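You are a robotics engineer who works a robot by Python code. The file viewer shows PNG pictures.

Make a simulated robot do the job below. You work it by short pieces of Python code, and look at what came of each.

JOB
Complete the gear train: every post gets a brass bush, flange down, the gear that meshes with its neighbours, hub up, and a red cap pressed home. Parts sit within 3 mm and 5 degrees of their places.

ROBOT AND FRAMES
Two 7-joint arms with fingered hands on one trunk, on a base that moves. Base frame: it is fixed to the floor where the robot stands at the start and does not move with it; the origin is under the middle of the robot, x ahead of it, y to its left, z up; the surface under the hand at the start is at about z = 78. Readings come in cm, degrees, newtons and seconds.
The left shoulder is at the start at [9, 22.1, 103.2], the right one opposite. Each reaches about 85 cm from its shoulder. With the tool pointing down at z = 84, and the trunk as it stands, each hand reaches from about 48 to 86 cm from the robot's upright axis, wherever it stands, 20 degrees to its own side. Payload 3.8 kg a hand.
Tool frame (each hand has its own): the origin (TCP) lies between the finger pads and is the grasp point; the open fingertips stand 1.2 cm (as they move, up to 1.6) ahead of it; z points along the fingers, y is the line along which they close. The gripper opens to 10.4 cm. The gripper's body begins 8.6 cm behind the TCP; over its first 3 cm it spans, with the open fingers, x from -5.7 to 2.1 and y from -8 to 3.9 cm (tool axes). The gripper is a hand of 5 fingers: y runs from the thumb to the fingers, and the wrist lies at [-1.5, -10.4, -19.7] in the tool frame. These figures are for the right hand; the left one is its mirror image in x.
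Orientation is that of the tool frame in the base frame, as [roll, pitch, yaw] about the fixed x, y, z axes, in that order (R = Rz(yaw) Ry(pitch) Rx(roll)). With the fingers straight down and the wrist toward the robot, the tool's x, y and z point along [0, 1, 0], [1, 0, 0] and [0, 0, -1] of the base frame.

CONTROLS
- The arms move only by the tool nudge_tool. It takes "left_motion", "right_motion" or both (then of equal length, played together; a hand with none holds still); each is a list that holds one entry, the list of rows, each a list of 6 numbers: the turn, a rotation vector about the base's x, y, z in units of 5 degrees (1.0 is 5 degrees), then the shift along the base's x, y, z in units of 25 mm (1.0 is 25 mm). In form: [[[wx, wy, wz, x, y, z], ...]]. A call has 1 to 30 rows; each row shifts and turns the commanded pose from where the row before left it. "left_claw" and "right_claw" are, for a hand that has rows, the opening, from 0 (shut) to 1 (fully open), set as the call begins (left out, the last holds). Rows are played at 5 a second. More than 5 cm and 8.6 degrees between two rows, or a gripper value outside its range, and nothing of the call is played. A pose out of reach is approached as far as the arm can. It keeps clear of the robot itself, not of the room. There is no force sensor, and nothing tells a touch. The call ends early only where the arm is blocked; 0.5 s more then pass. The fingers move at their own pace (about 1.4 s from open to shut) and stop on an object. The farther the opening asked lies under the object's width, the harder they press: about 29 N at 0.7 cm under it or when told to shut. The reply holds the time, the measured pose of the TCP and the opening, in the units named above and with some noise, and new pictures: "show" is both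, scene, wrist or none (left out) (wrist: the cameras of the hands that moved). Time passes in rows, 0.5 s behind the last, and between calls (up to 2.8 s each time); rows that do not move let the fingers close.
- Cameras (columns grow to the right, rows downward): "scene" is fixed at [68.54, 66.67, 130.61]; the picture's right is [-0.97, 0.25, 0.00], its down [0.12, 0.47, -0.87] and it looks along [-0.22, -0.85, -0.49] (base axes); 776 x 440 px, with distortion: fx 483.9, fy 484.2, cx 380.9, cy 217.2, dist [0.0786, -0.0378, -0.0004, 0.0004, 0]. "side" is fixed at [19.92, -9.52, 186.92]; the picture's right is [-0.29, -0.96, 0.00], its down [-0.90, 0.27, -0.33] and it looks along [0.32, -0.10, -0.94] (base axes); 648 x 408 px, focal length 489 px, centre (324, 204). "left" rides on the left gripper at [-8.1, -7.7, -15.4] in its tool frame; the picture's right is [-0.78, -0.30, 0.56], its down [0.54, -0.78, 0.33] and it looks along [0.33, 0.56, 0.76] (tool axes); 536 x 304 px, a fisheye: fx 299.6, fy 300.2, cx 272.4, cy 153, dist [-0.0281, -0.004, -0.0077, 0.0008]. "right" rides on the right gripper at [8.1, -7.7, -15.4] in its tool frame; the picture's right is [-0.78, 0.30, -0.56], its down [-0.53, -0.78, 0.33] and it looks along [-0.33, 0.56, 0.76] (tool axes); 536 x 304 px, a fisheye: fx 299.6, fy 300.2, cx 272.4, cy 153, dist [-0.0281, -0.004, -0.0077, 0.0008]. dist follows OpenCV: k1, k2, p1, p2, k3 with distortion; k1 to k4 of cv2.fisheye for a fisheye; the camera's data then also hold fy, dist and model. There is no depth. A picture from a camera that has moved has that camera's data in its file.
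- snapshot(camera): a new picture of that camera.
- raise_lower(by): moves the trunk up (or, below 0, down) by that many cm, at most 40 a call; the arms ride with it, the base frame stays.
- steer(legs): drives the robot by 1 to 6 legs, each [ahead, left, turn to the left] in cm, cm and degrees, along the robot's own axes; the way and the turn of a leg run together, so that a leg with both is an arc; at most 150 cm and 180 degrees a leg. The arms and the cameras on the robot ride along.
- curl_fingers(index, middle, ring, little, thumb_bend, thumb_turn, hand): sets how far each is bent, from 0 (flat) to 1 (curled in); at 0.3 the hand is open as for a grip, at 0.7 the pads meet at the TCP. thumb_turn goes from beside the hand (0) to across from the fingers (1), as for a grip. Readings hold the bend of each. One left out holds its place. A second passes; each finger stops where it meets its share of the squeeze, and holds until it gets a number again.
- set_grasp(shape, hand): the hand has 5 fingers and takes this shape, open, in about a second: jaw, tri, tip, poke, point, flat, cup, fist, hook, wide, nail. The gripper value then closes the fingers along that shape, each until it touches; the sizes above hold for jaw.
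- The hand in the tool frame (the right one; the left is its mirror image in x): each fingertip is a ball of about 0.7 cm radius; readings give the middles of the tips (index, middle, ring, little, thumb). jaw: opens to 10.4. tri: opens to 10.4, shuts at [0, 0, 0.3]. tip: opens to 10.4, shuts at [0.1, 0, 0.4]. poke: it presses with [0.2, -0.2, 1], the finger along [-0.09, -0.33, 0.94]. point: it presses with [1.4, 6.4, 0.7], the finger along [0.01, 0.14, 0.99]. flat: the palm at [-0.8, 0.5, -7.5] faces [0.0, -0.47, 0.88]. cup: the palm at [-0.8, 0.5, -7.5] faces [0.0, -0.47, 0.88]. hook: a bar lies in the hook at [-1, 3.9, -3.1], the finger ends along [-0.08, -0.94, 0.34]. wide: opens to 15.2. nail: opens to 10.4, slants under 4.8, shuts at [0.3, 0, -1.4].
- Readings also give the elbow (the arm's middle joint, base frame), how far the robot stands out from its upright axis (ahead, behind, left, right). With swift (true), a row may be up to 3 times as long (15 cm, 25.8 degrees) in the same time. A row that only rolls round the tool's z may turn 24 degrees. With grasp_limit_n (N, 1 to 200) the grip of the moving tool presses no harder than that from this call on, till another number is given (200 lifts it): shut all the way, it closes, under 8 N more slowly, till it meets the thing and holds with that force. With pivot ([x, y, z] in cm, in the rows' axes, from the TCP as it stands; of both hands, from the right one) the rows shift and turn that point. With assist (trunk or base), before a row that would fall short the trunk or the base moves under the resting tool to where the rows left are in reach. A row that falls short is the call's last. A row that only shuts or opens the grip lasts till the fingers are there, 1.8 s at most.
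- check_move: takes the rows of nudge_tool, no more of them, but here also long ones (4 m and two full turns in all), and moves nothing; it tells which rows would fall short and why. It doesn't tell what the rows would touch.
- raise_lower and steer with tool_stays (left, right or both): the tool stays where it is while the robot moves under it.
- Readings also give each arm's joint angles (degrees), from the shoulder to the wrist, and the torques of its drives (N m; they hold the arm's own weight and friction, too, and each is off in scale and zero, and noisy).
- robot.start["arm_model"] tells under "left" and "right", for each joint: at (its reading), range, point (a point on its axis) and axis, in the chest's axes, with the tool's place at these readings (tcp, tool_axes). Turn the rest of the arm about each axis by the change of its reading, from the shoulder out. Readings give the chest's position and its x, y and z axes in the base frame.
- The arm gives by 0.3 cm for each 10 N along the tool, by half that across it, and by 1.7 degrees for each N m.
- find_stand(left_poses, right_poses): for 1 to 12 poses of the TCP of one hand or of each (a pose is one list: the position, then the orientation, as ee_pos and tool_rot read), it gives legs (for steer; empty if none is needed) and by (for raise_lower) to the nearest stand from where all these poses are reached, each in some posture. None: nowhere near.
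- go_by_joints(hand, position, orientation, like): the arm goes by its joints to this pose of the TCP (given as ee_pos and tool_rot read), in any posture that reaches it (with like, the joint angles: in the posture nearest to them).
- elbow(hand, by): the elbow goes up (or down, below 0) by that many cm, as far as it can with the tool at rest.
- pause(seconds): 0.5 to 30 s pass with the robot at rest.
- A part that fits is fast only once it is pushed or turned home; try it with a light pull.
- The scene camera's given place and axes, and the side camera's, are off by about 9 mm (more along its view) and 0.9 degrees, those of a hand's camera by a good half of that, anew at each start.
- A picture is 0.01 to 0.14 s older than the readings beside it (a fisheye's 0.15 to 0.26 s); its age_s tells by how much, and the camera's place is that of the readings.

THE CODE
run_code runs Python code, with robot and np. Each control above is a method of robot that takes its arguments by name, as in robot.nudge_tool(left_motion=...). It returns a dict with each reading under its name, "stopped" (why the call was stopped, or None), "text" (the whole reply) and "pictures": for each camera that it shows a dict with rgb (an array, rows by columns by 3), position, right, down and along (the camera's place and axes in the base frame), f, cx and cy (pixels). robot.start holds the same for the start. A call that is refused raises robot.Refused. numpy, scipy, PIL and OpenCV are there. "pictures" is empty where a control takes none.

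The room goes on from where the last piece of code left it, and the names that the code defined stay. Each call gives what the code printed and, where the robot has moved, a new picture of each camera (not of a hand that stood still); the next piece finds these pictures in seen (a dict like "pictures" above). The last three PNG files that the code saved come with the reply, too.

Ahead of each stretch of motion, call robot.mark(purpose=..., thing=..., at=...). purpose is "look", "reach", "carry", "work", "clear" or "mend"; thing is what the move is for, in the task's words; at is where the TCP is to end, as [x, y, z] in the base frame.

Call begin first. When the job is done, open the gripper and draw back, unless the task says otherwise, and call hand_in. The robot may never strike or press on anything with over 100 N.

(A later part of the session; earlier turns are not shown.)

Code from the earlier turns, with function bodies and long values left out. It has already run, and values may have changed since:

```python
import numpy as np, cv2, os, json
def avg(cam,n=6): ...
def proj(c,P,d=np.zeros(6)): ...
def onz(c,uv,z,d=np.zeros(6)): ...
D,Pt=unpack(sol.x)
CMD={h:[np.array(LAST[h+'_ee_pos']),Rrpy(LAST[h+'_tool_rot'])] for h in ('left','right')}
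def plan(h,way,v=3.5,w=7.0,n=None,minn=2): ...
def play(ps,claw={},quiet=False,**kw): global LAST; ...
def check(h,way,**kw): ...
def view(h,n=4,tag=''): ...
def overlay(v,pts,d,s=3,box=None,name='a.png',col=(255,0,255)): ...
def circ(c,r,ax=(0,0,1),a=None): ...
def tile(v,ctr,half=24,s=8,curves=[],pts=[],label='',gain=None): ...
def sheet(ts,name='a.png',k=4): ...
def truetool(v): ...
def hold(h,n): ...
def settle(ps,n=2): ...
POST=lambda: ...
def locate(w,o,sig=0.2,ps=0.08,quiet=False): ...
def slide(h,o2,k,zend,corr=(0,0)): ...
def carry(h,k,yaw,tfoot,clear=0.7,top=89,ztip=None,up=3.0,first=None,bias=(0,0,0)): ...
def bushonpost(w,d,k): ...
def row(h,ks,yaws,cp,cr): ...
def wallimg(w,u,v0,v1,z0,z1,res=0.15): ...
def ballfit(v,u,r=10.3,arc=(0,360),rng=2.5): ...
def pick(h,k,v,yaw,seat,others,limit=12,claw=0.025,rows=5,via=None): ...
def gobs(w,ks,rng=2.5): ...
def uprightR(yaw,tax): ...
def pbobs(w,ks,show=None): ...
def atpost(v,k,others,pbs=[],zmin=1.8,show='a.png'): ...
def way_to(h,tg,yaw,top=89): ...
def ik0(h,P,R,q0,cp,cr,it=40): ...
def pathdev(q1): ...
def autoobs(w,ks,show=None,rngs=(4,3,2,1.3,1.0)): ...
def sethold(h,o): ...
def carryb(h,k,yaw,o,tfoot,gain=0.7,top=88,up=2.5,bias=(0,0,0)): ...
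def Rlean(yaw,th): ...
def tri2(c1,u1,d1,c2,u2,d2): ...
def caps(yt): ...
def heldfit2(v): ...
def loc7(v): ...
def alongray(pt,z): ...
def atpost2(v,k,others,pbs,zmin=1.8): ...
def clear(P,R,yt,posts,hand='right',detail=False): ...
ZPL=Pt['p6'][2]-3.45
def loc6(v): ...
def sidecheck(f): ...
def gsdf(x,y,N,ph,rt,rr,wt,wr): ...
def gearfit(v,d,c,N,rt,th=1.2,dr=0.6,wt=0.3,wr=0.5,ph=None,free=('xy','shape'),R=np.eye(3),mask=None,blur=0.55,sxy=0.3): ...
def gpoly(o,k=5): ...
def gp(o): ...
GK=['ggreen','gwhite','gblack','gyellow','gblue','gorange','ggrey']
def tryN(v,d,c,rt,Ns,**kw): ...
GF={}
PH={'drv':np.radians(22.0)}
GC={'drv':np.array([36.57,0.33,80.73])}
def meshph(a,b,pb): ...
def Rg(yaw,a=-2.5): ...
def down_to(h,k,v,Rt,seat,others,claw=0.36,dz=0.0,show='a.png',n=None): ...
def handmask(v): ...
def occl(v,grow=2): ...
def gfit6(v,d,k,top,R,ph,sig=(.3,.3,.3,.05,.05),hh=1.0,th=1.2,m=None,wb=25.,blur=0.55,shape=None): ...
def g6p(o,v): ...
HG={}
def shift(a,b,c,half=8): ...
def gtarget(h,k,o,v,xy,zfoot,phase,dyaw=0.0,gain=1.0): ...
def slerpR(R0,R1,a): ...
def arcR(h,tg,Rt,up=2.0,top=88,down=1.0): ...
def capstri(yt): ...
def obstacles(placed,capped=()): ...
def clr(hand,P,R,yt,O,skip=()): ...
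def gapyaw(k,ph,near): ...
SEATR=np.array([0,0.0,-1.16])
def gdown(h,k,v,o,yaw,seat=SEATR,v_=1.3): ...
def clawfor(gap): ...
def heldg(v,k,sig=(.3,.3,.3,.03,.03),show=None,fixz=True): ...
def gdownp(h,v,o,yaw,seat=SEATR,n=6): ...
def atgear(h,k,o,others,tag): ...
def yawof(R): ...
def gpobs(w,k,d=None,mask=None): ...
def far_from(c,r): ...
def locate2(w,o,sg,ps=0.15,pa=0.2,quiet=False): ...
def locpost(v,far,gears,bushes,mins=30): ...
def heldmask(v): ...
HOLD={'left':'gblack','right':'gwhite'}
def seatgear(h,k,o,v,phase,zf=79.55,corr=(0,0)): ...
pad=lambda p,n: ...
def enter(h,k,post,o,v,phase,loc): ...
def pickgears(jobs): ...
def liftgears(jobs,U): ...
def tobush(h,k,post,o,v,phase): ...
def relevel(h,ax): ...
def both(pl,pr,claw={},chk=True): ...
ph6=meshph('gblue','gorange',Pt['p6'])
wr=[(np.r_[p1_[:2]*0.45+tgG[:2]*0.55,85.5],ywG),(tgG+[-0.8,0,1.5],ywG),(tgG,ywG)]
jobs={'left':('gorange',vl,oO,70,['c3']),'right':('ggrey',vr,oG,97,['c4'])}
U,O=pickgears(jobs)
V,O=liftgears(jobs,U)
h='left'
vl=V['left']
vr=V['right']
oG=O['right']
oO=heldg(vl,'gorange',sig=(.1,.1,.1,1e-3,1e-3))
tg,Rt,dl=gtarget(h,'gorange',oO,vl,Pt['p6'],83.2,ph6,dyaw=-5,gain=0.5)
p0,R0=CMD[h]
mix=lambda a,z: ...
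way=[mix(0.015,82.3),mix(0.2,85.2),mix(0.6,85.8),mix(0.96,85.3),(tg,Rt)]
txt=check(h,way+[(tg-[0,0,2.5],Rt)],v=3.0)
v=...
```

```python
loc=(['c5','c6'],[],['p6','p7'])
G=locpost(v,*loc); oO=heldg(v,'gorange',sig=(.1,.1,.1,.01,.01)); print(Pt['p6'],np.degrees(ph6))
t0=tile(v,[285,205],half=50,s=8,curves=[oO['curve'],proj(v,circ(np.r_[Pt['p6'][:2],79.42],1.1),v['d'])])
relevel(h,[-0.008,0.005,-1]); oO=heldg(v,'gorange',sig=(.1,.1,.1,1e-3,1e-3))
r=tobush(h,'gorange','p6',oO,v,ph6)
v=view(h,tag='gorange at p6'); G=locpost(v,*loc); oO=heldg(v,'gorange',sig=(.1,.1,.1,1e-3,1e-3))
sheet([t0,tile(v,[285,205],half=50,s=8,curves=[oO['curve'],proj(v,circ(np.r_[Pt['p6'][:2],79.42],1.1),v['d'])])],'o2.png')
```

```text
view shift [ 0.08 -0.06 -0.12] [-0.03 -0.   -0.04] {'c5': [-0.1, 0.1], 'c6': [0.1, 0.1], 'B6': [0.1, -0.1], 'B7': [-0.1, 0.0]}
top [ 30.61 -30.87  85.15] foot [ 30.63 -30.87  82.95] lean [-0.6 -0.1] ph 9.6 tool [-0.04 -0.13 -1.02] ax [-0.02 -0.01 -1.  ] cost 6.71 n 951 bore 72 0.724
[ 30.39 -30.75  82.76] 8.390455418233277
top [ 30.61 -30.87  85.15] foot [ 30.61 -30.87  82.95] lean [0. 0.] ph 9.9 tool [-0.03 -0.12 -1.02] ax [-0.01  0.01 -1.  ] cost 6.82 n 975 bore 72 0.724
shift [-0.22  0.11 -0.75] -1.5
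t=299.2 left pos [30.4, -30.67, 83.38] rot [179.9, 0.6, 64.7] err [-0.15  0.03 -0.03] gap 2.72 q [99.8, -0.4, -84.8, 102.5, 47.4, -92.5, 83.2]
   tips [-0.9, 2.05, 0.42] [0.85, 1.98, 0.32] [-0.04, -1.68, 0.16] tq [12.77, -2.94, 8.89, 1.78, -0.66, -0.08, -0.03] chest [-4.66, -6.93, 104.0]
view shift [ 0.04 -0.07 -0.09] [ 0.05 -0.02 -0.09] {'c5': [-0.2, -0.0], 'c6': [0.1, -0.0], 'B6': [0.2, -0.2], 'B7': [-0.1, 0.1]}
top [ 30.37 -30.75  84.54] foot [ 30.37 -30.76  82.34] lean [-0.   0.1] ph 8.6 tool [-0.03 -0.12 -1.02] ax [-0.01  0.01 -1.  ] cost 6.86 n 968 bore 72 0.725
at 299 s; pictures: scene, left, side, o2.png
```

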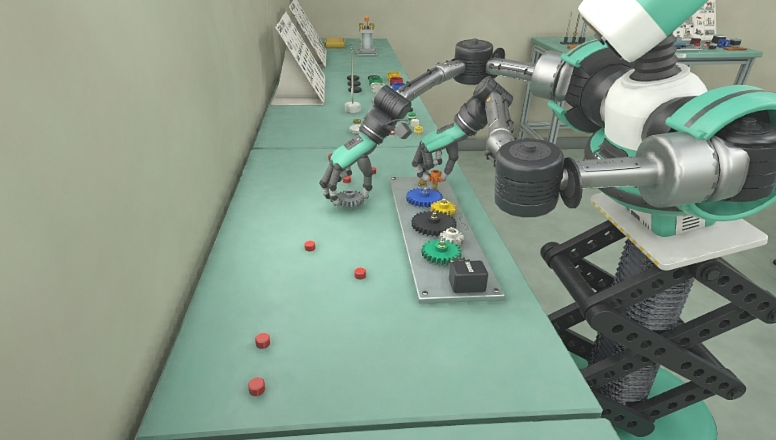

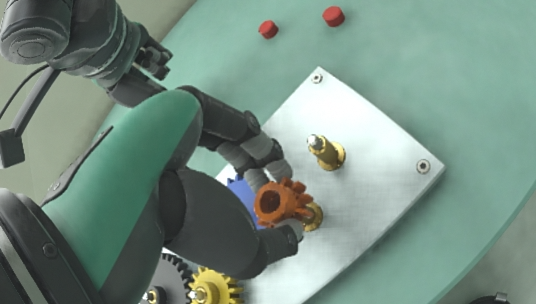

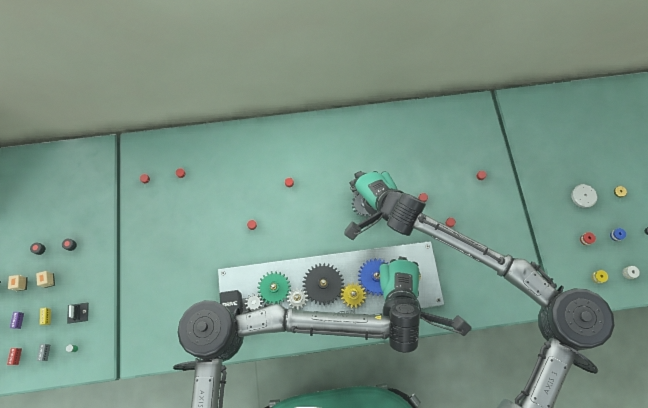

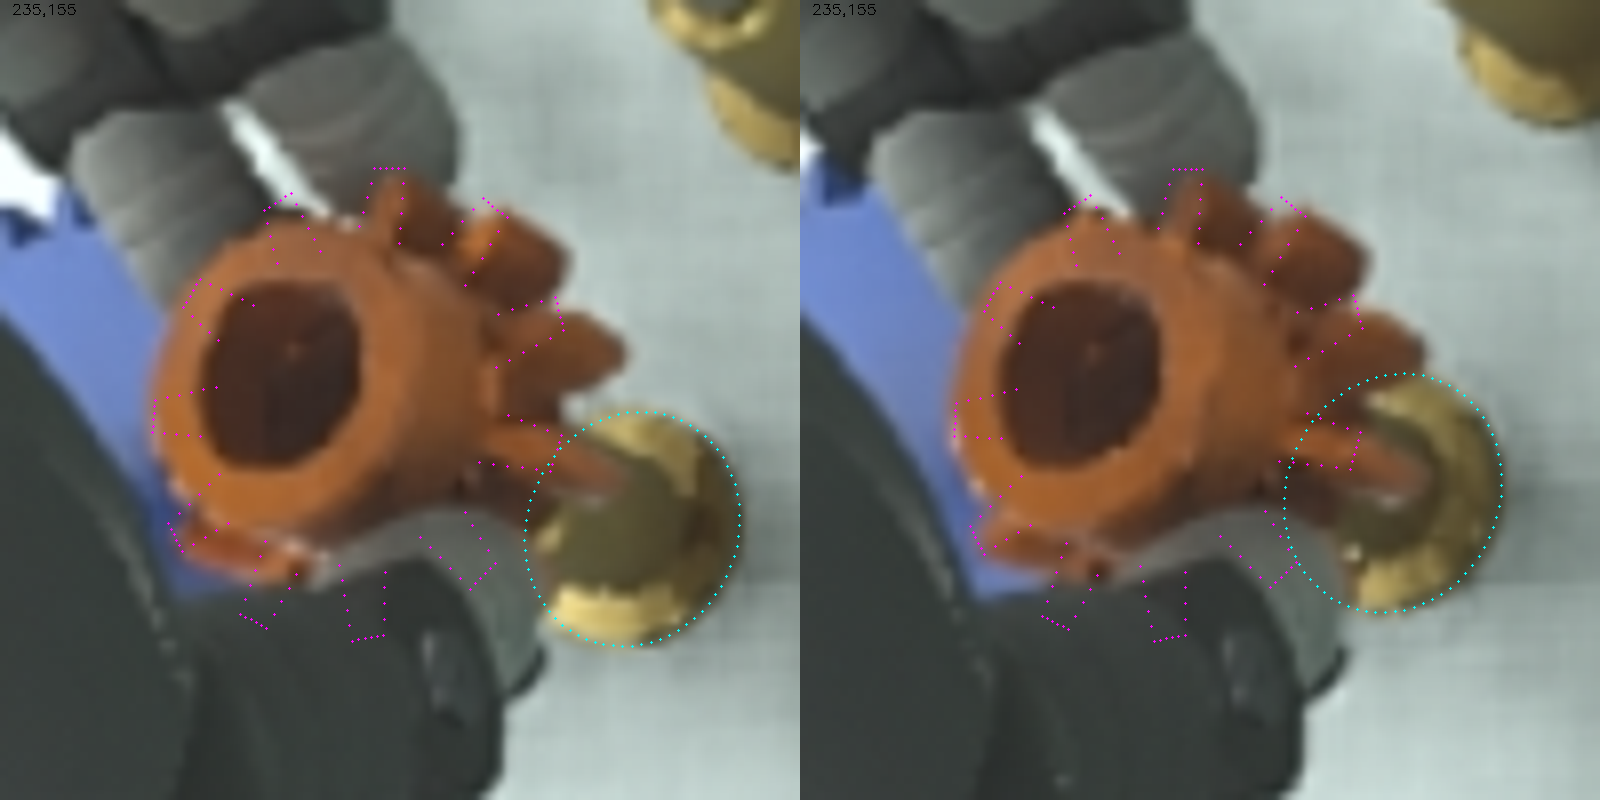

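```python
loc=(['c5','c6'],[],['p7'])
v1,oO,ok=enter(h,'gorange','p6',oO,v,ph6,loc); print(ok)
ts=[tile(v1,[285,205],half=50,s=8,curves=[oO['curve'],proj(v1,circ(Pt['p6'],0.3),v1['d'])])]
if ok:
    tg,Rt,dl=gtarget(h,'gorange',oO,v1,oO['foot'][:2],80.8,ph6,gain=0); dz=CMD[h][0][2]-tg[2]; print(dl,dz); Rt=CMD[h][1]; tg=CMD[h][0]-[0,0,dz]
    r=play({h:[(tg+[0,0,dz*a],Rt) for a in (0.65,0.25,0)]})
    robot.mark(purpose='clear',thing='orange gear',at=[30.5,-30.7,85.5])
    r=play({h:hold(h,2)},{h:clawfor(3.9)})
    HOLD['left']=None
    v2=view(h,tag='gorange let go'); G=locpost(v2,*loc)
    o=gfit6(v2,v2['d'],'gorange',np.r_[Pt['p6'][:2],81.8],np.eye(3),ph6,sig=(.03,.03,1,1e-3,1e-3),m=occl(v2),wb=0); g6p(o,v2)
    ts.append(tile(v2,[285,205],half=50,s=8,curves=[o['curve']]))
sheet(ts,'o3.png')
```

```text
shift [ 0.03 -0.   -1.04] -0.2
t=300.6 left pos [30.47, -30.74, 82.37] rot [179.9, 0.5, 64.3] err [-0.1  -0.04  0.  ] gap 2.68 q [98.9, -0.1, -85.8, 102.5, 46.3, -91.3, 83.1]
   tips [-0.9, 2.05, 0.42] [0.85, 1.98, 0.32] [-0.04, -1.68, 0.16] tq [12.05, -1.89, 8.57, 2.5, -0.68, 0.03, -0.02] chest [-4.65, -6.92, 104.0]
view shift [ 0.09  0.04 -0.05] [-0.1  -0.05 -0.01] {'c5': [-0.1, 0.1], 'c6': [0.0, 0.1], 'B7': [-0.0, -0.0]}
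top [ 30.35 -30.79  83.57] foot [ 30.38 -30.77  81.37] lean [-0.8 -0.6] ph 7.1 tool [-0.04 -0.11 -1.02] ax [-0.03 -0.01 -1.  ] cost 6.10 n 967 bore 64 0.725
dtq [-0.7  1.  -0.3  0.7 -0.   0.1  0. ] moved 0.02
True
1.2833899036531835 0.5674040916152592
t=301.4 left pos [30.49, -30.71, 81.77] rot [179.9, 0.5, 64.2] err [-0.08 -0.01 -0.03] gap 2.69 q [98.3, 0.0, -86.4, 102.5, 45.7, -90.9, 83.3]
   tips [-0.76, 1.92, 0.4] [0.95, 1.85, 0.33] [-0.04, -1.68, 0.16] tq [12.07, -2.75, 8.47, 1.87, -0.62, -0.08, -0.06] chest [-4.67, -6.92, 104.0]
t=303.1 left pos [30.5, -30.7, 81.75] rot [179.9, 0.6, 64.4] err [-0.07 -0.   -0.05] gap 4.21 q [98.3, 0.0, -86.4, 102.4, 45.7, -90.9, 83.3]
   tips [-0.85, 2.72, 0.34] [0.86, 2.8, 0.35] [0.07, -2.87, 0.3] tq [12.53, -2.15, 8.94, 2.12, -0.66, -0.04, 0.02] chest [-4.66, -6.92, 104.0]
view shift [ 0.01  0.01 -0.06] [-0.07 -0.    0.01] {'c5': [-0.1, 0.0], 'c6': [0.1, 0.1], 'B7': [0.0, -0.0]}
top [ 30.38 -30.77  81.88] foot [ 30.39 -30.77  79.68] lean [-0.  0.] ph 30.2 tool [-0.04 -0.1   0.03] ax [-0.01  0.   -1.  ] cost 6.23 n 1656 bore 58 0.681
at 303 s; pictures: scene, left, side, o3.png
```

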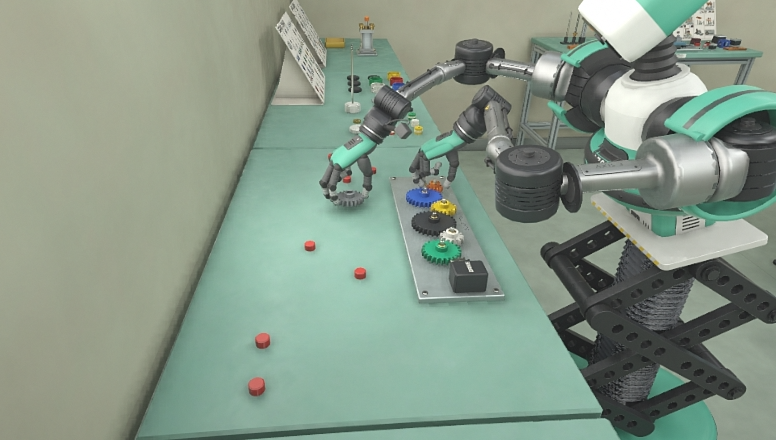

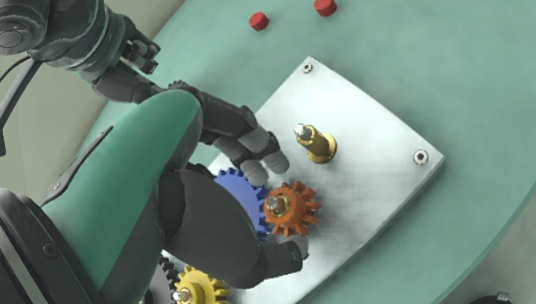

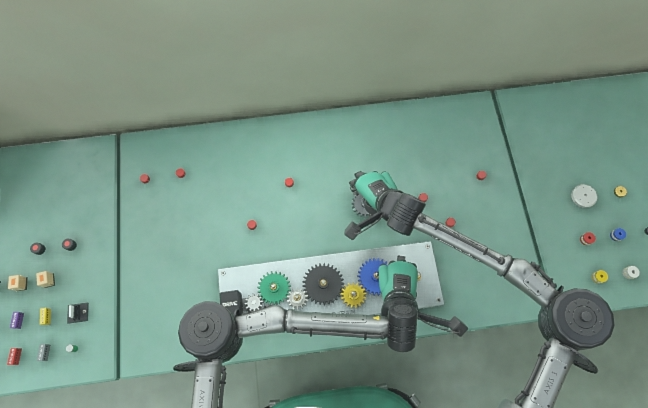

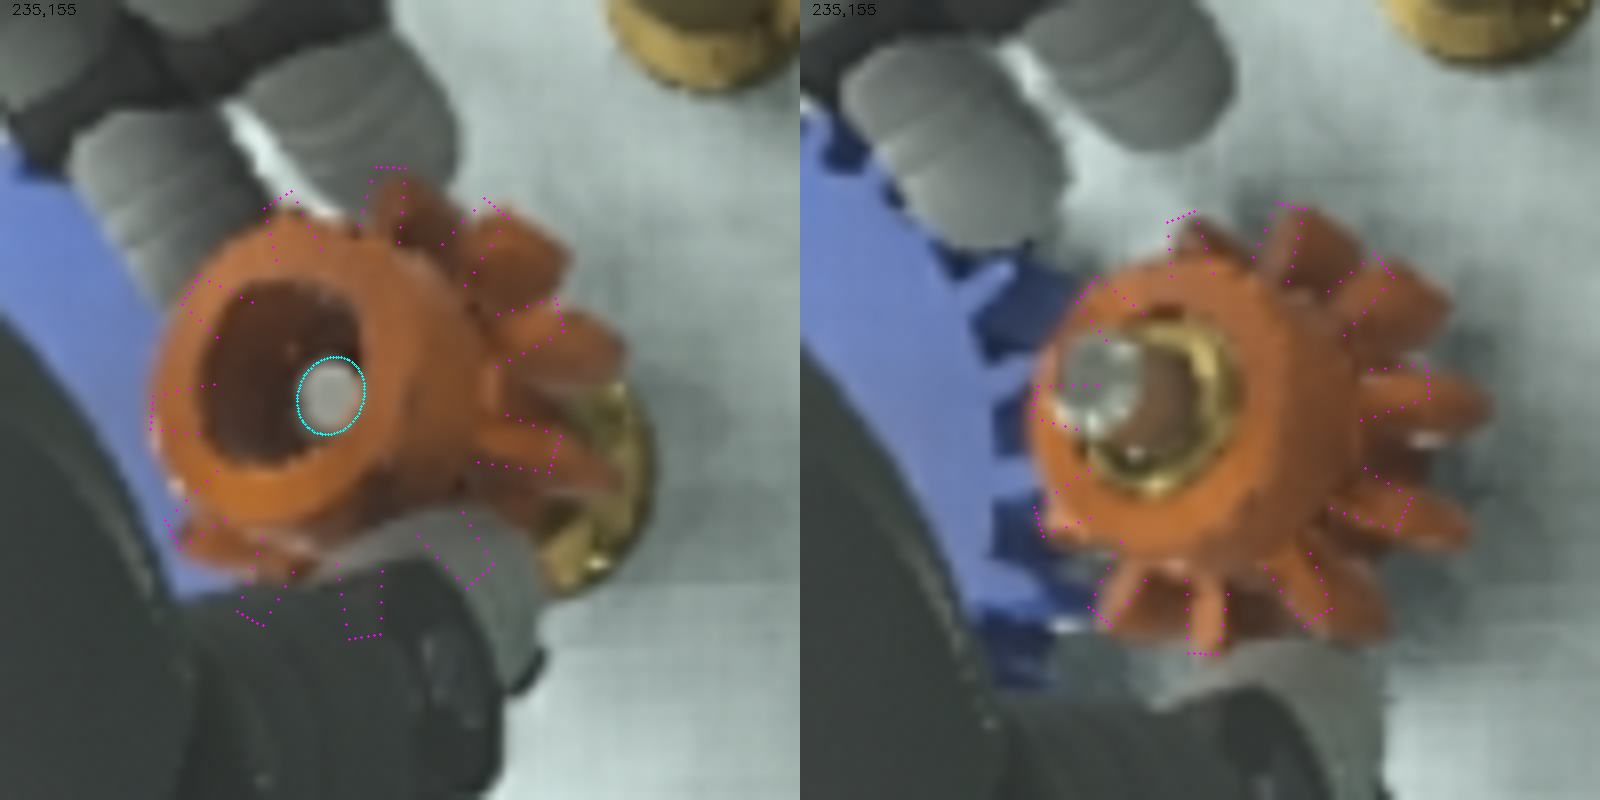

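```python
GC['gorange']=np.r_[Pt['p6'][:2],80.8]; PH['gorange']=np.radians(30.2); ph7=meshph('gorange','ggrey',Pt['p7']); print(np.degrees(ph7))
h='right'; HG[h]=(HG[h][0]*[1,1,0]+[0,0,-1.10],HG[h][1],HG[h][2]); relevel(h,[0,0.01,-1])
vr=view(h,tag='ggrey waiting'); locate(vr,autoobs(vr,['c4'])); oG=heldg(vr,'ggrey',sig=(.2,.2,.1,.005,.005))
tgr,Rtr,dl=gtarget(h,'ggrey',oG,vr,Pt['p7'],83.25,ph7,dyaw=3,gain=0.5); print(tgr,dl,yawof(Rtr))
p0,R0=CMD[h]; mix=lambda a,z:(np.r_[p0[:2]*(1-a)+tgr[:2]*a,z],slerpR(R0,Rtr,a))
wr=[mix(0.02,82.3),mix(0.3,84.7),mix(0.6,85.4),mix(0.94,85.1),(tgr,Rtr)]
tc_=np.r_[Pt['c3'][:2],82.0]; p1_,R1_=CMD['left']
wl=[(p1_+[0,0,3.2],None),(np.array([33.5,-20,86.5]),62),(np.array([44,-7.5,86.3]),60),(tc_+[-1,-0.3,2.2],60),(tc_,60)]
pl=plan('left',wl); pr=hold('right',3)+plan('right',wr,v=2.6,w=6); print(len(pl),len(pr))
robot.mark(purpose='carry',thing='grey gear',at=[31.9,-35.2,80.7])
r=both(pl,pr)
v=view(h,tag='ggrey over p7'); vl=view('left',tag='over c3')
overlay(v,{k:Pt[k] for k in Pt if k[0] in 'pcs' or k in GK},D[h],s=3,name='b.png')
```

```text
7.585985441907706
view shift [-0.03  0.11  0.01] [ 0.08 -0.08 -0.02] {'c4': [-0.0, -0.0]}
top [ 50.92 -29.83  81.95] foot [ 50.89 -29.82  79.75] lean [ 0.7 -0.2] ph 15.2 tool [-0.12 -0.1  -1.1 ] ax [-0.01  0.01 -1.  ] cost 5.47 n 3017 bore 72 0.716
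[ 31.78 -35.05  84.24] 10.402437978592495 108.33411074715582
15 14
t=306.7 left pos [54.16, -3.39, 81.85] rot [-180.0, 0.1, 60.2] err [-0.11  0.08 -0.15] gap 4.21 q [92.3, 46.3, -74.4, 99.1, 61.7, -64.8, 33.5]
   tips [-0.85, 2.72, 0.34] [0.86, 2.8, 0.35] [0.07, -2.87, 0.3] tq [14.18, -0.9, 8.89, 2.22, -0.37, 0.59, 0.01] chest [-4.62, -6.84, 104.07]
t=306.7 right pos [31.86, -35.04, 84.31] rot [179.8, -0.2, 107.9] err [0.08 0.01 0.07] gap 4.84 q [112.9, 87.0, -94.5, 136.3, 75.9, -56.9, 26.8]
   tips [0.95, 3.1, 0.42] [-0.74, 3.34, 0.39] [-0.01, -3.35, 0.36] tq [8.6, -0.96, 9.0, -1.65, -0.16, 0.72, -0.01] chest [-4.62, -6.84, 104.07]
at 307 s; pictures: scene, right, left, side, b.png
```

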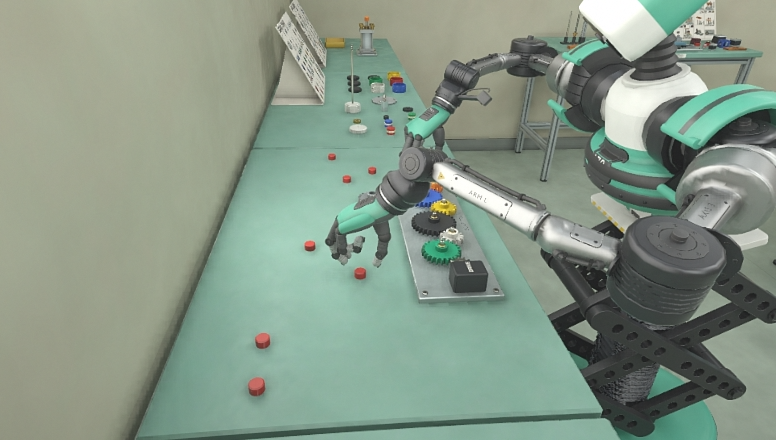

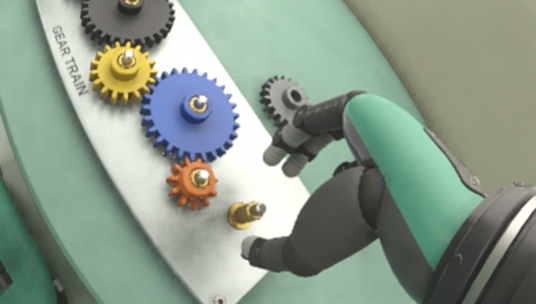

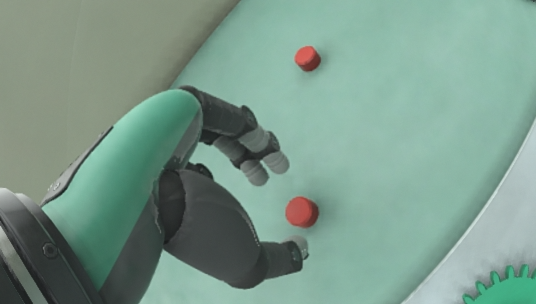

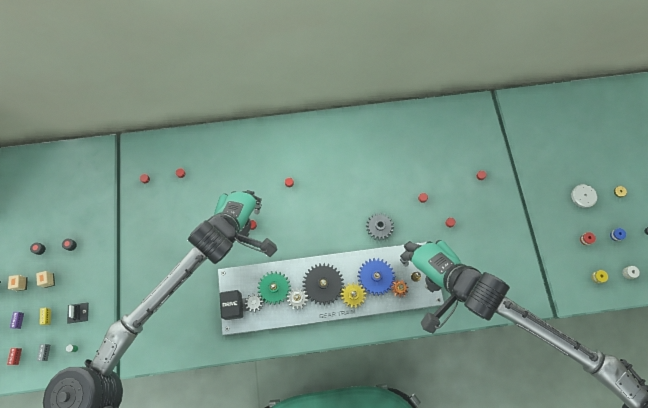

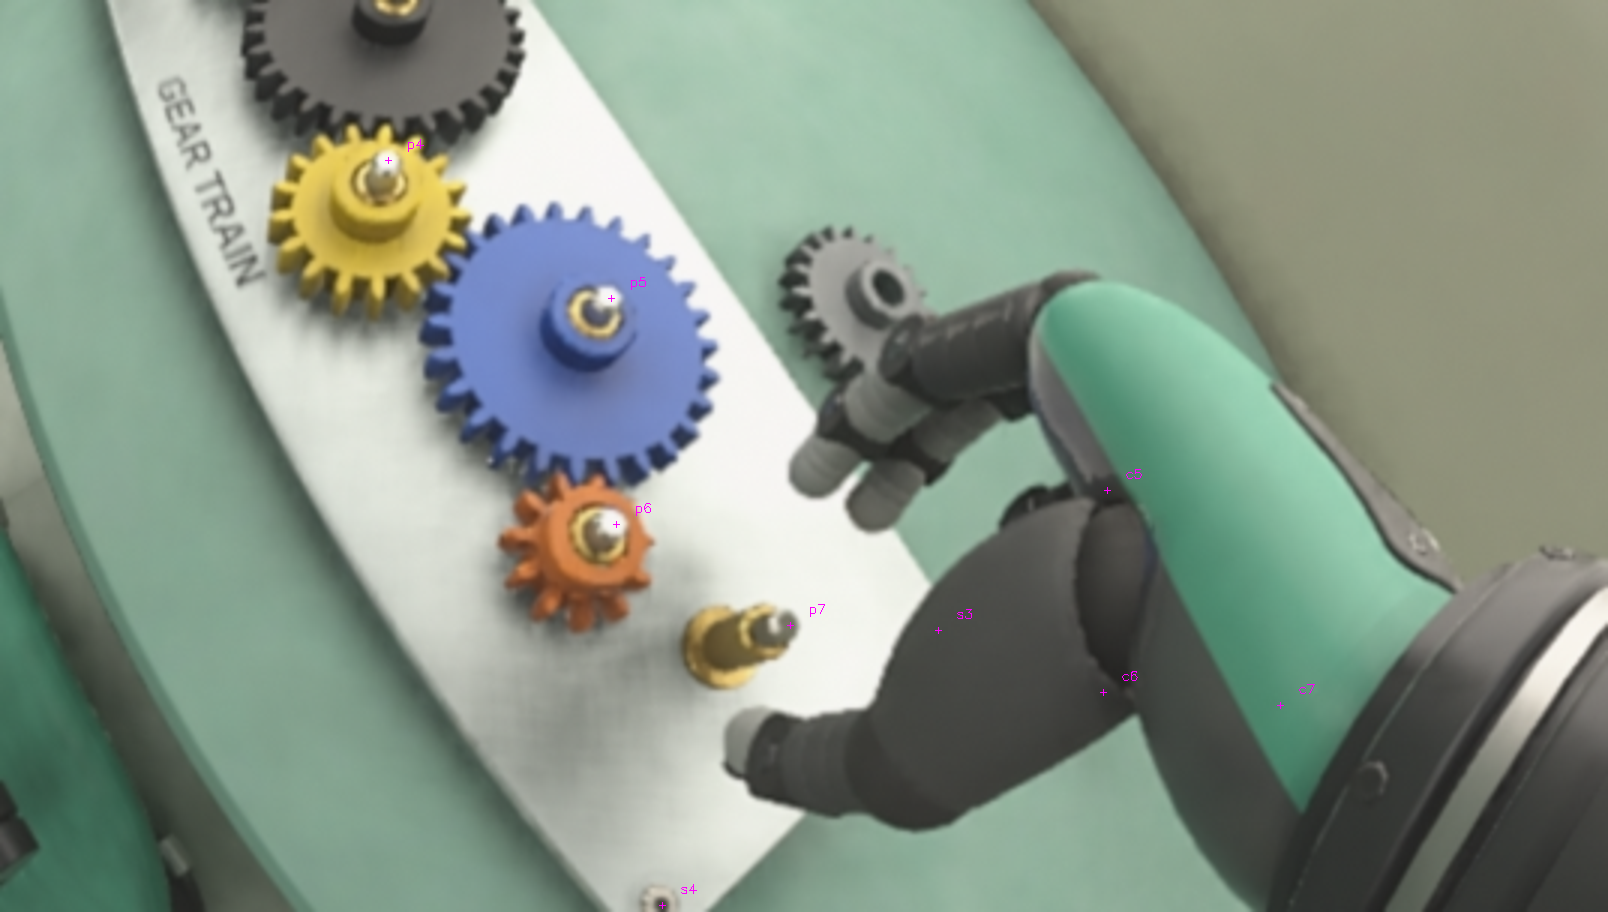

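```python
HOLD['right']=None
G=locpost(v,[],['p4','p5','p6'],['p7']); PH['gorange']=G['p6']['ph']; PH['gblue']=G['p5']['ph']; print('orange ideal',np.degrees(meshph('gblue','gorange',Pt['p6'])))
c0=onz(v,np.array([295.,96.]),80.31,v['d']); print(c0)
oG=gfit6(v,v['d'],'ggrey',c0,np.eye(3),0.,sig=(.3,.3,1e-3,1e-4,1e-4),m=occl(v)); g6p(oG,v)
sd=avg('side',6); o=gearfit(sd,D['side'],oG['top']-[0,0,1],20,3.19,free=('xy',),wt=.27,wr=.4); print(gp(o))
E=[onz(v,np.array(u_),ZPL,v['d']) for u_ in ([177.,0.],[243.,100.],[308.,191.])]; print(E)
sheet([tile(v,[240,130],half=110,s=4,curves=[oG['curve'],G['p6']['curve'],G['p5']['curve']]),tile(sd,o['curve'].mean(0),half=44,s=10,curves=[o['curve']])],'g1.png')
```

```text
view shift [ 0.03 -0.05  0.01] [-0.04  0.03 -0.04] {'G4': [-0.1, -0.1], 'G5': [-0.0, 0.6], 'G6': [-0.0, -0.3], 'B7': [0.1, 0.0]}
p4 N 17 c [ 32.02 -20.64  80.8 ] ph 4.7 rt 2.74 rr 2.15 wt 0.27 wr 0.40 cost 6.96 n 2628
p5 N 26 c [ 34.36 -26.71  80.8 ] ph 2.1 rt 4.09 rr 3.50 wt 0.27 wr 0.40 cost 6.32 n 4437
p6 N 11 c [ 30.37 -30.76  80.8 ] ph 29.8 rt 1.84 rr 1.25 wt 0.27 wr 0.40 cost 6.76 n 1614
orange ideal 0.8850806202821876
[ 45.11 -31.51  80.31]
top [ 45.24 -31.52  80.31] foot [ 45.24 -31.52  78.11] lean [-0. -0.] ph 15.0 tool [-0.91 13.69  3.95] ax [ 0.  0. -1.] cost 5.25 n 913 bore 72 0.679
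N 20 c [ 45.29 -31.56  79.31] ph 15.0 rt 3.19 rr 2.59 wt 0.27 wr 0.40 cost 5.24 n 516
[array([ 42.75, -15.47,  79.31]), array([ 40.27, -28.47,  79.31]), array([ 38.87, -38.86,  79.31])]
at 307 s; pictures: g1.png
```

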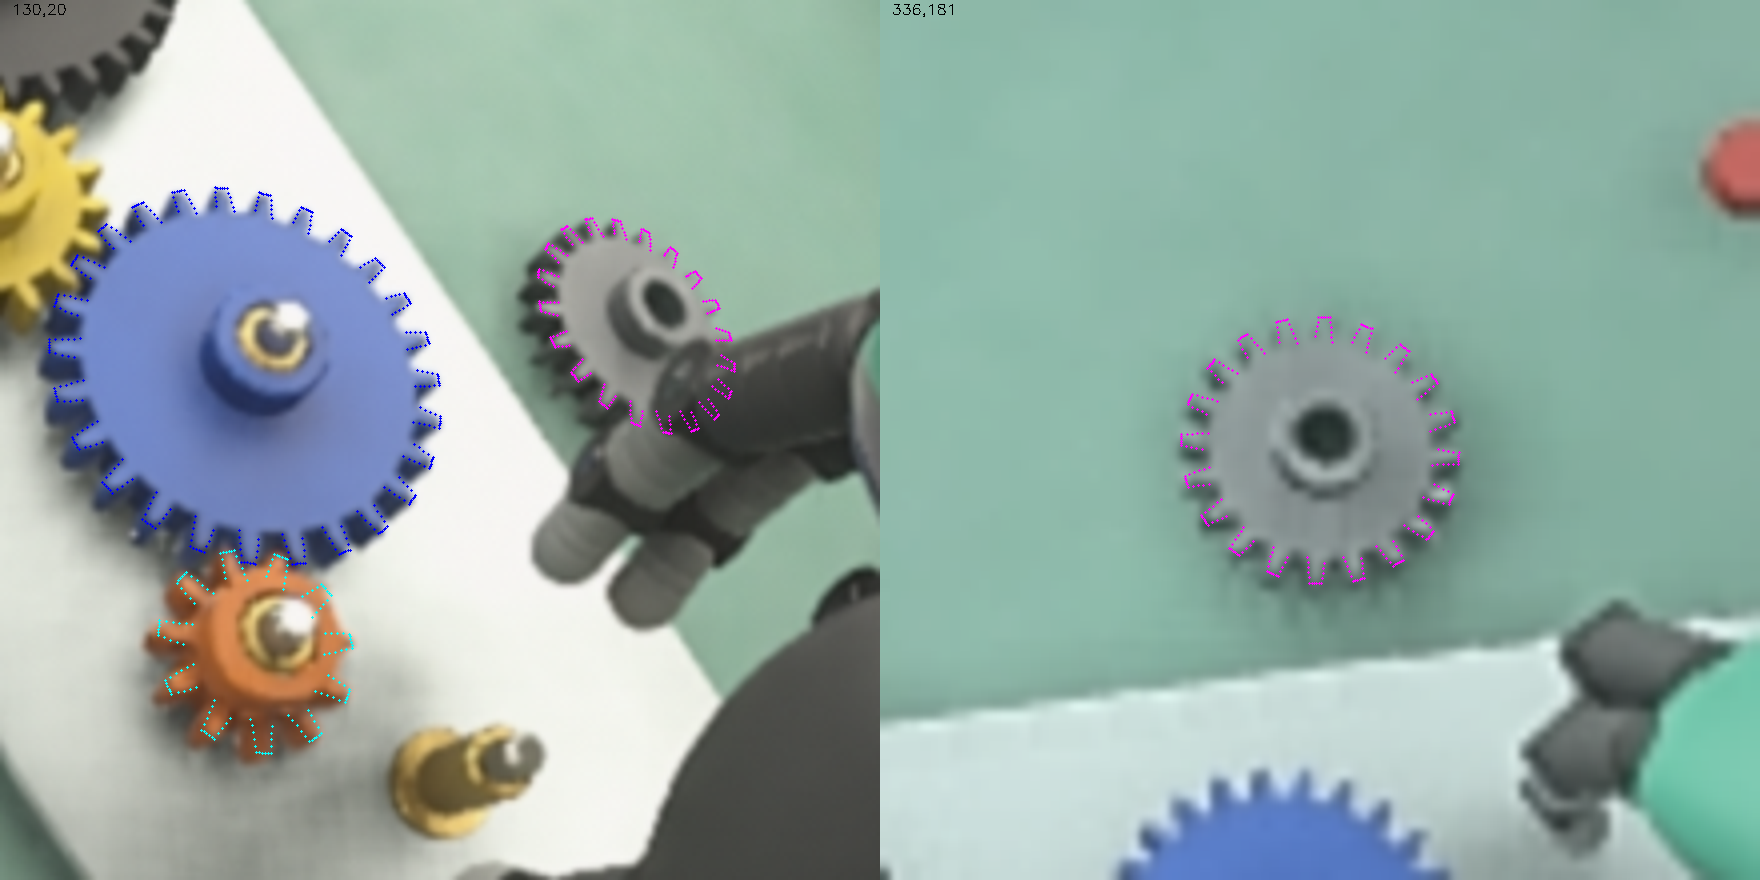

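```python
h='right'; Pt['ggrey']=np.array([45.27,-31.54,80.31]); ph7=meshph('gorange','ggrey',Pt['p7']); print(np.degrees(ph7))
ywG=gapyaw('ggrey',np.radians(15),132); tgG=np.r_[Pt['ggrey'][:2],82.5]; p1_,R1_=CMD[h]
wr=[(p1_+[1.0,0.3,0.8],110),(np.r_[p1_[:2]*0.35+tgG[:2]*0.65,85.2],124),(tgG+[-0.6,0,1.4],ywG),(tgG,ywG)]
txt=check(h,wr+[(tgG-[0,0,3.5],ywG)]); print(txt[:200])
robot.mark(purpose='mend',thing='grey gear',at=[45.3,-31.5,79.2])
r=play({h:settle(plan(h,wr))},{h:clawfor(7.4)})
vr=view(h,tag='over ggrey 2'); G=locpost(vr,[],['p5'],[]); oG=gfit6(vr,vr['d'],'ggrey',Pt['ggrey'],np.eye(3),np.radians(15),sig=(.3,.3,1e-3,1e-4,1e-4),m=occl(vr)); g6p(oG,vr)
```

```text
7.831988385596603
every row is in reach
right fingertips at the last pose, as now bent (base frame): [[47.1, -28.7, 78.6], [48.3, -29.9, 78.6], [46.5, -33.8, 84.5], [47.1, -34.7, 85.2], [42.9, -33.7, 78.7]]
t=308.8 right pos [45.4, -31.36, 82.66] rot [-179.9, 0.0, 132.0] err [0.13 0.18 0.16] gap 7.51 q [110.8, 58.0, -96.1, 100.6, 98.2, -50.7, -11.0]
   tips [0.91, 4.15, 0.44] [-0.73, 4.27, 0.39] [0.02, -4.36, 0.39] tq [16.39, -0.88, 10.92, -1.71, 0.11, 0.74, -0.01] chest [-4.7, -6.83, 104.04]
view shift [-0.03 -0.06 -0.02] [-0.03 -0.01 -0.02] {'G5': [-0.0, 0.0]}
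p5 N 26 c [ 34.32 -26.74  80.8 ] ph 2.1 rt 4.09 rr 3.50 wt 0.27 wr 0.40 cost 6.27 n 7677
top [ 45.24 -31.61  80.31] foot [ 45.24 -31.61  78.11] lean [0. 0.] ph 14.8 tool [-0.01 -0.23  2.25] ax [-0. -0. -1.] cost 5.38 n 3742 bore 72 0.732
at 309 s; pictures: scene, right, side
```

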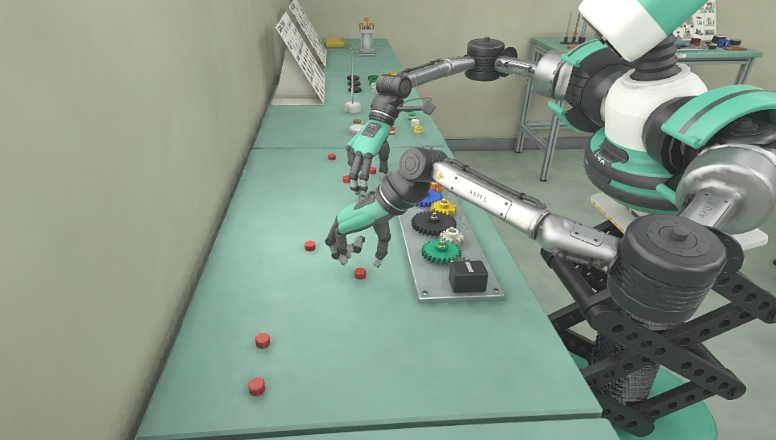

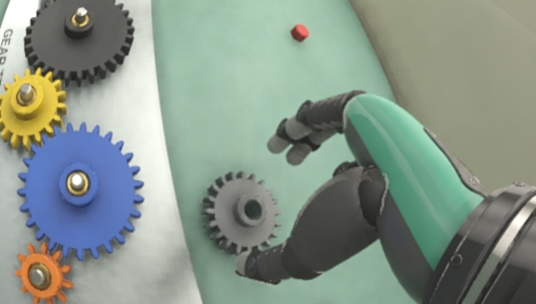

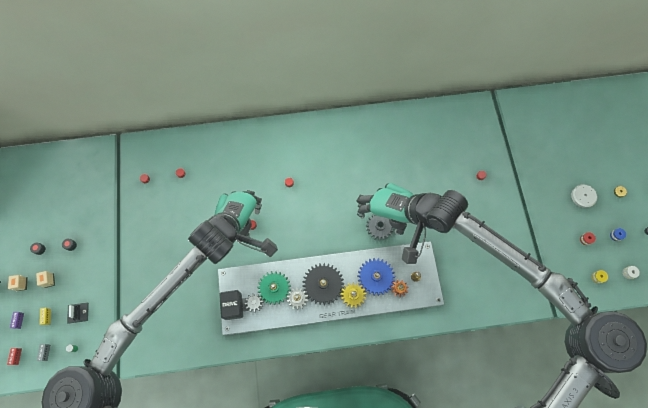

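```python
Pt['ggrey']=oG['top'].copy()
r=play({h:settle(gdownp(h,vr,oG,gapyaw('ggrey',oG['phw'],132),n=5),1)})
def atg2(h,k,o,loc,tag):
    w=view(h,tag=tag+' '+k); locpost(w,*loc)
    o=gfit6(w,w['d'],k,o['top'],np.eye(3),o['phw'],sig=(.3,.3,1e-3,1e-4,1e-4),m=occl(w)); g6p(o,w); return w,o
w,oG=atg2(h,'ggrey',oG,([],['p5'],[]),'at')
e=oG['tool'][0]-SEATR; assert np.abs(e[:2]).max()<0.3 and abs(e[2])<0.35
P,R=truetool(w); c=R@[e[0]*0.7,e[1]*0.7,0]
r=play({h:[(CMD[h][0]+[c[0],c[1],-0.05],CMD[h][1])]*4},{h:clawfor(5.3)},grasp_limit_n=200)
u,oG=atg2(h,'ggrey',oG,([],['p5'],[]),'held'); HG[h]=(*oG['tool'],oG['ph']); HOLD[h]='ggrey'
robot.mark(purpose='carry',thing='grey gear',at=[31.9,-35.2,80.7])
r=play({h:settle([(CMD[h][0]+[0,0,z],CMD[h][1]) for z in (0.3,0.9,1.5,1.8)],2)})
vr=view(h,tag='ggrey lifted 2'); locpost(vr,[],['p5'],[]); oG=heldg(vr,'ggrey',sig=(.2,.2,.1,.02,.02))
print(shift(u,vr,np.round(oG['bore'].mean(0)).astype(int),14))
sheet([tile(x_,[265,200],half=80,s=5,curves=[oG['curve']]) for x_ in (u,vr)],'g2.png')
```

```text
t=310.6 right pos [45.22, -31.63, 79.08] rot [180.0, 0.1, 132.0] err [ 0.11  0.08 -0.01] gap 7.52 q [107.0, 58.3, -96.9, 100.6, 95.9, -47.0, -11.8]
   tips [0.91, 4.15, 0.44] [-0.73, 4.27, 0.39] [0.02, -4.36, 0.39] tq [13.74, -0.39, 9.5, -1.62, -0.02, 0.57, -0.05] chest [-4.72, -6.82, 104.04]
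view shift [0.02 0.01 0.  ] [0.01 0.01 0.  ] {'G5': [0.0, -0.0]}
p5 N 26 c [ 34.31 -26.76  80.8 ] ph 5.3 rt 4.09 rr 3.50 wt 0.27 wr 0.40 cost 6.70 n 10902
top [ 45.25 -31.4   80.31] foot [ 45.25 -31.4   78.11] lean [-0. -0.] ph 15.0 tool [ 0.02  0.1  -1.08] ax [-0. -0. -1.] cost 5.73 n 3918 bore 71 0.729
t=312.7 right pos [45.32, -31.67, 79.16] rot [-179.9, 0.2, 131.8] err [ 0.17 -0.02  0.12] gap 5.64 q [107.0, 58.2, -96.9, 100.5, 95.9, -47.0, -11.7]
   tips [1.02, 3.54, 0.41] [-0.95, 3.45, 0.43] [-0.05, -3.66, 0.34] tq [13.54, 0.57, 8.92, -0.97, 0.1, 0.48, -0.03] chest [-4.74, -6.82, 104.04]
view shift [ 0.03 -0.01 -0.  ] [-0.    0.01 -0.  ] {'G5': [0.0, 0.0]}
p5 N 26 c [ 34.32 -26.76  80.8 ] ph 2.0 rt 4.09 rr 3.50 wt 0.27 wr 0.40 cost 6.31 n 10862
top [ 45.26 -31.65  80.31] foot [ 45.26 -31.65  78.11] lean [0. 0.] ph 15.5 tool [ 0.   -0.01 -1.16] ax [-0. -0. -1.] cost 5.88 n 3417 bore 72 0.720
t=314.1 right pos [45.2, -31.58, 80.8] rot [-179.9, 0.3, 131.8] err [ 0.05  0.07 -0.04] gap 5.58 q [108.2, 58.5, -95.7, 100.9, 96.6, -49.2, -11.3]
   tips [0.86, 3.52, 0.4] [-0.95, 3.45, 0.43] [-0.15, -3.69, 0.3] tq [15.61, -0.45, 10.65, -1.57, 0.12, 0.85, -0.01] chest [-4.7, -6.83, 104.04]
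view shift [-0.   -0.07 -0.02] [-0.02  0.01 -0.02] {'G5': [0.0, 0.0]}
p5 N 26 c [ 34.31 -26.74  80.8 ] ph 2.2 rt 4.09 rr 3.50 wt 0.27 wr 0.40 cost 6.30 n 9085
top [ 45.14 -31.65  82.  ] foot [ 45.14 -31.67  79.8 ] lean [0.  0.5] ph 16.0 tool [ 0.03 -0.09 -1.16] ax [ 0.  0. -1.] cost 5.61 n 3286 bore 72 0.719
[-0.75  0.37]
at 314 s; pictures: scene, right, side, g2.png
```

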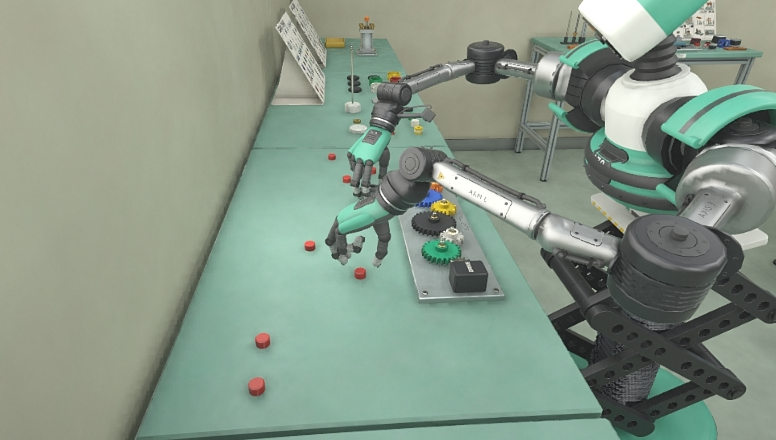

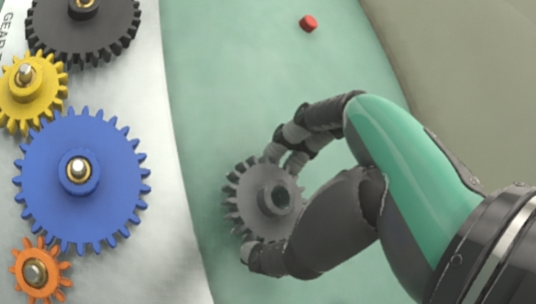

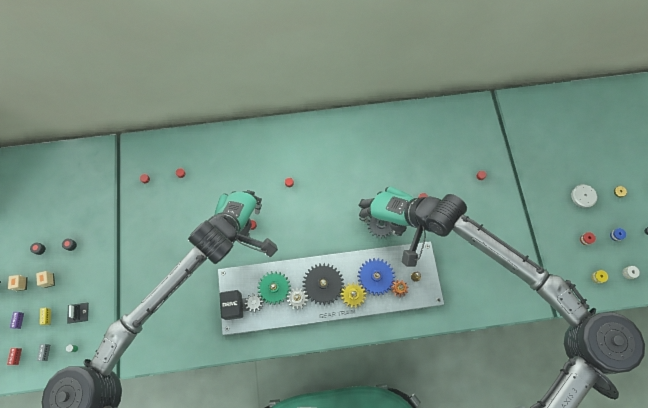

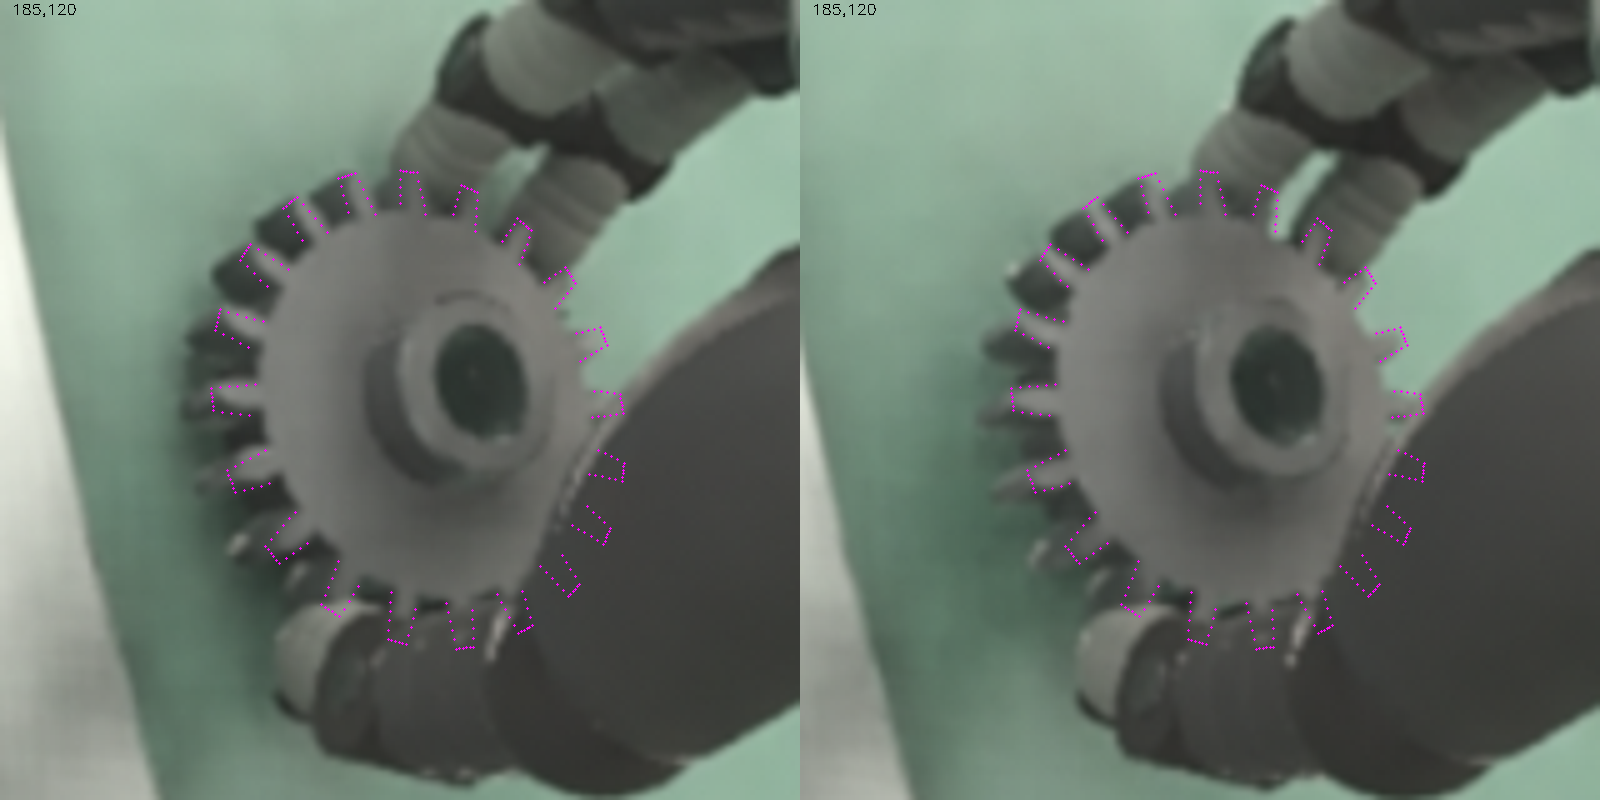

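```python
HG[h]=(HG[h][0]*[1,1,0]+[0,0,-1.08],HG[h][1],HG[h][2]); oG=heldg(vr,'ggrey',sig=(.2,.2,.1,.01,.01))
tgr,Rtr,dl=gtarget(h,'ggrey',oG,vr,Pt['p7'],83.25,ph7,dyaw=-25,gain=0.5); print(tgr,dl,yawof(Rtr))
p0,R0=CMD[h]; mix=lambda a,z:(np.r_[p0[:2]*(1-a)+tgr[:2]*a,z],slerpR(R0,Rtr,a))
r=play({h:settle(plan(h,[mix(0.02,82.6),mix(0.15,84.8)],v=1.6,w=4),1)})
v3=view(h,tag='ggrey midway'); sh=shift(vr,v3,np.round(oG['bore'].mean(0)).astype(int),14); print(sh,r['right_finger_gap'])
if np.abs(sh).max()<0.6 and r['right_finger_gap']>5.3:
    r=play({h:settle(plan(h,[mix(0.6,85.0),mix(0.95,84.8),(tgr,Rtr)],v=2.0,w=5))})
    v=view(h,tag='ggrey over p7 2'); print(shift(vr,v,np.round(oG['bore'].mean(0)).astype(int),14))
    loc=([],['p4','p5','p6'],[]); G=locpost(v,*loc); oG=heldg(v,'ggrey',sig=(.1,.1,.1,.01,.01)); print(Pt['p7'])
    sheet([tile(v,[225,180],half=100,s=5,curves=[oG['curve'],G['p6']['curve']])],'g3.png')
```

```text
top [ 45.19 -31.64  81.93] foot [ 45.22 -31.65  79.73] lean [-0.6  0.3] ph 16.2 tool [ 0.01 -0.05 -1.08] ax [ 0.01 -0.01 -1.  ] cost 5.61 n 3274 bore 72 0.723
[ 31.84 -35.22  84.36] -26.4162746544206 105.48238846854287
t=315.5 right pos [43.34, -32.19, 84.7] rot [180.0, 0.1, 128.0] err [ 0.18 -0.01 -0.1 ] gap 5.58 q [112.4, 62.8, -94.7, 106.9, 95.0, -52.9, -3.9]
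   tips [0.86, 3.52, 0.4] [-0.95, 3.45, 0.43] [-0.11, -3.56, 0.23] tq [15.2, -0.73, 10.44, -1.69, 0.01, 0.86, 0.04] chest [-4.71, -6.77, 104.17]
[ 0.24 -0.32] 5.58
t=317.6 right pos [32.01, -35.22, 84.25] rot [-179.7, -0.6, 105.5] err [ 0.17  0.   -0.11] gap 5.58 q [112.6, 86.6, -94.3, 136.1, 74.8, -57.8, 29.9]
   tips [0.86, 3.52, 0.4] [-0.95, 3.45, 0.43] [0.01, -3.75, 0.36] tq [9.43, -1.2, 9.2, -1.32, -0.16, 0.69, 0.02] chest [-4.69, -6.77, 104.16]
[0.25 0.47]
view shift [ 0.06 -0.03 -0.1 ] [-0.07  0.02  0.08] {'G4': [0.1, -0.1], 'G5': [0.1, 0.5], 'G6': [-0.1, -0.2]}
p4 N 17 c [ 32.03 -20.63  80.8 ] ph 4.6 rt 2.74 rr 2.15 wt 0.27 wr 0.40 cost 7.03 n 2665
p5 N 26 c [ 34.35 -26.72  80.8 ] ph 1.8 rt 4.09 rr 3.50 wt 0.27 wr 0.40 cost 6.35 n 4516
p6 N 11 c [ 30.39 -30.76  80.8 ] ph 29.7 rt 1.84 rr 1.25 wt 0.27 wr 0.40 cost 6.98 n 1608
top [ 32.   -35.23  85.34] foot [ 32.03 -35.23  83.14] lean [-0.8  0. ] ph 6.4 tool [-0.02 -0.06 -1.08] ax [ 0.02 -0.02 -1.  ] cost 6.22 n 3162 bore 72 0.711
[ 31.89 -35.21  82.76]
at 318 s; pictures: scene, right, side, g3.png
```

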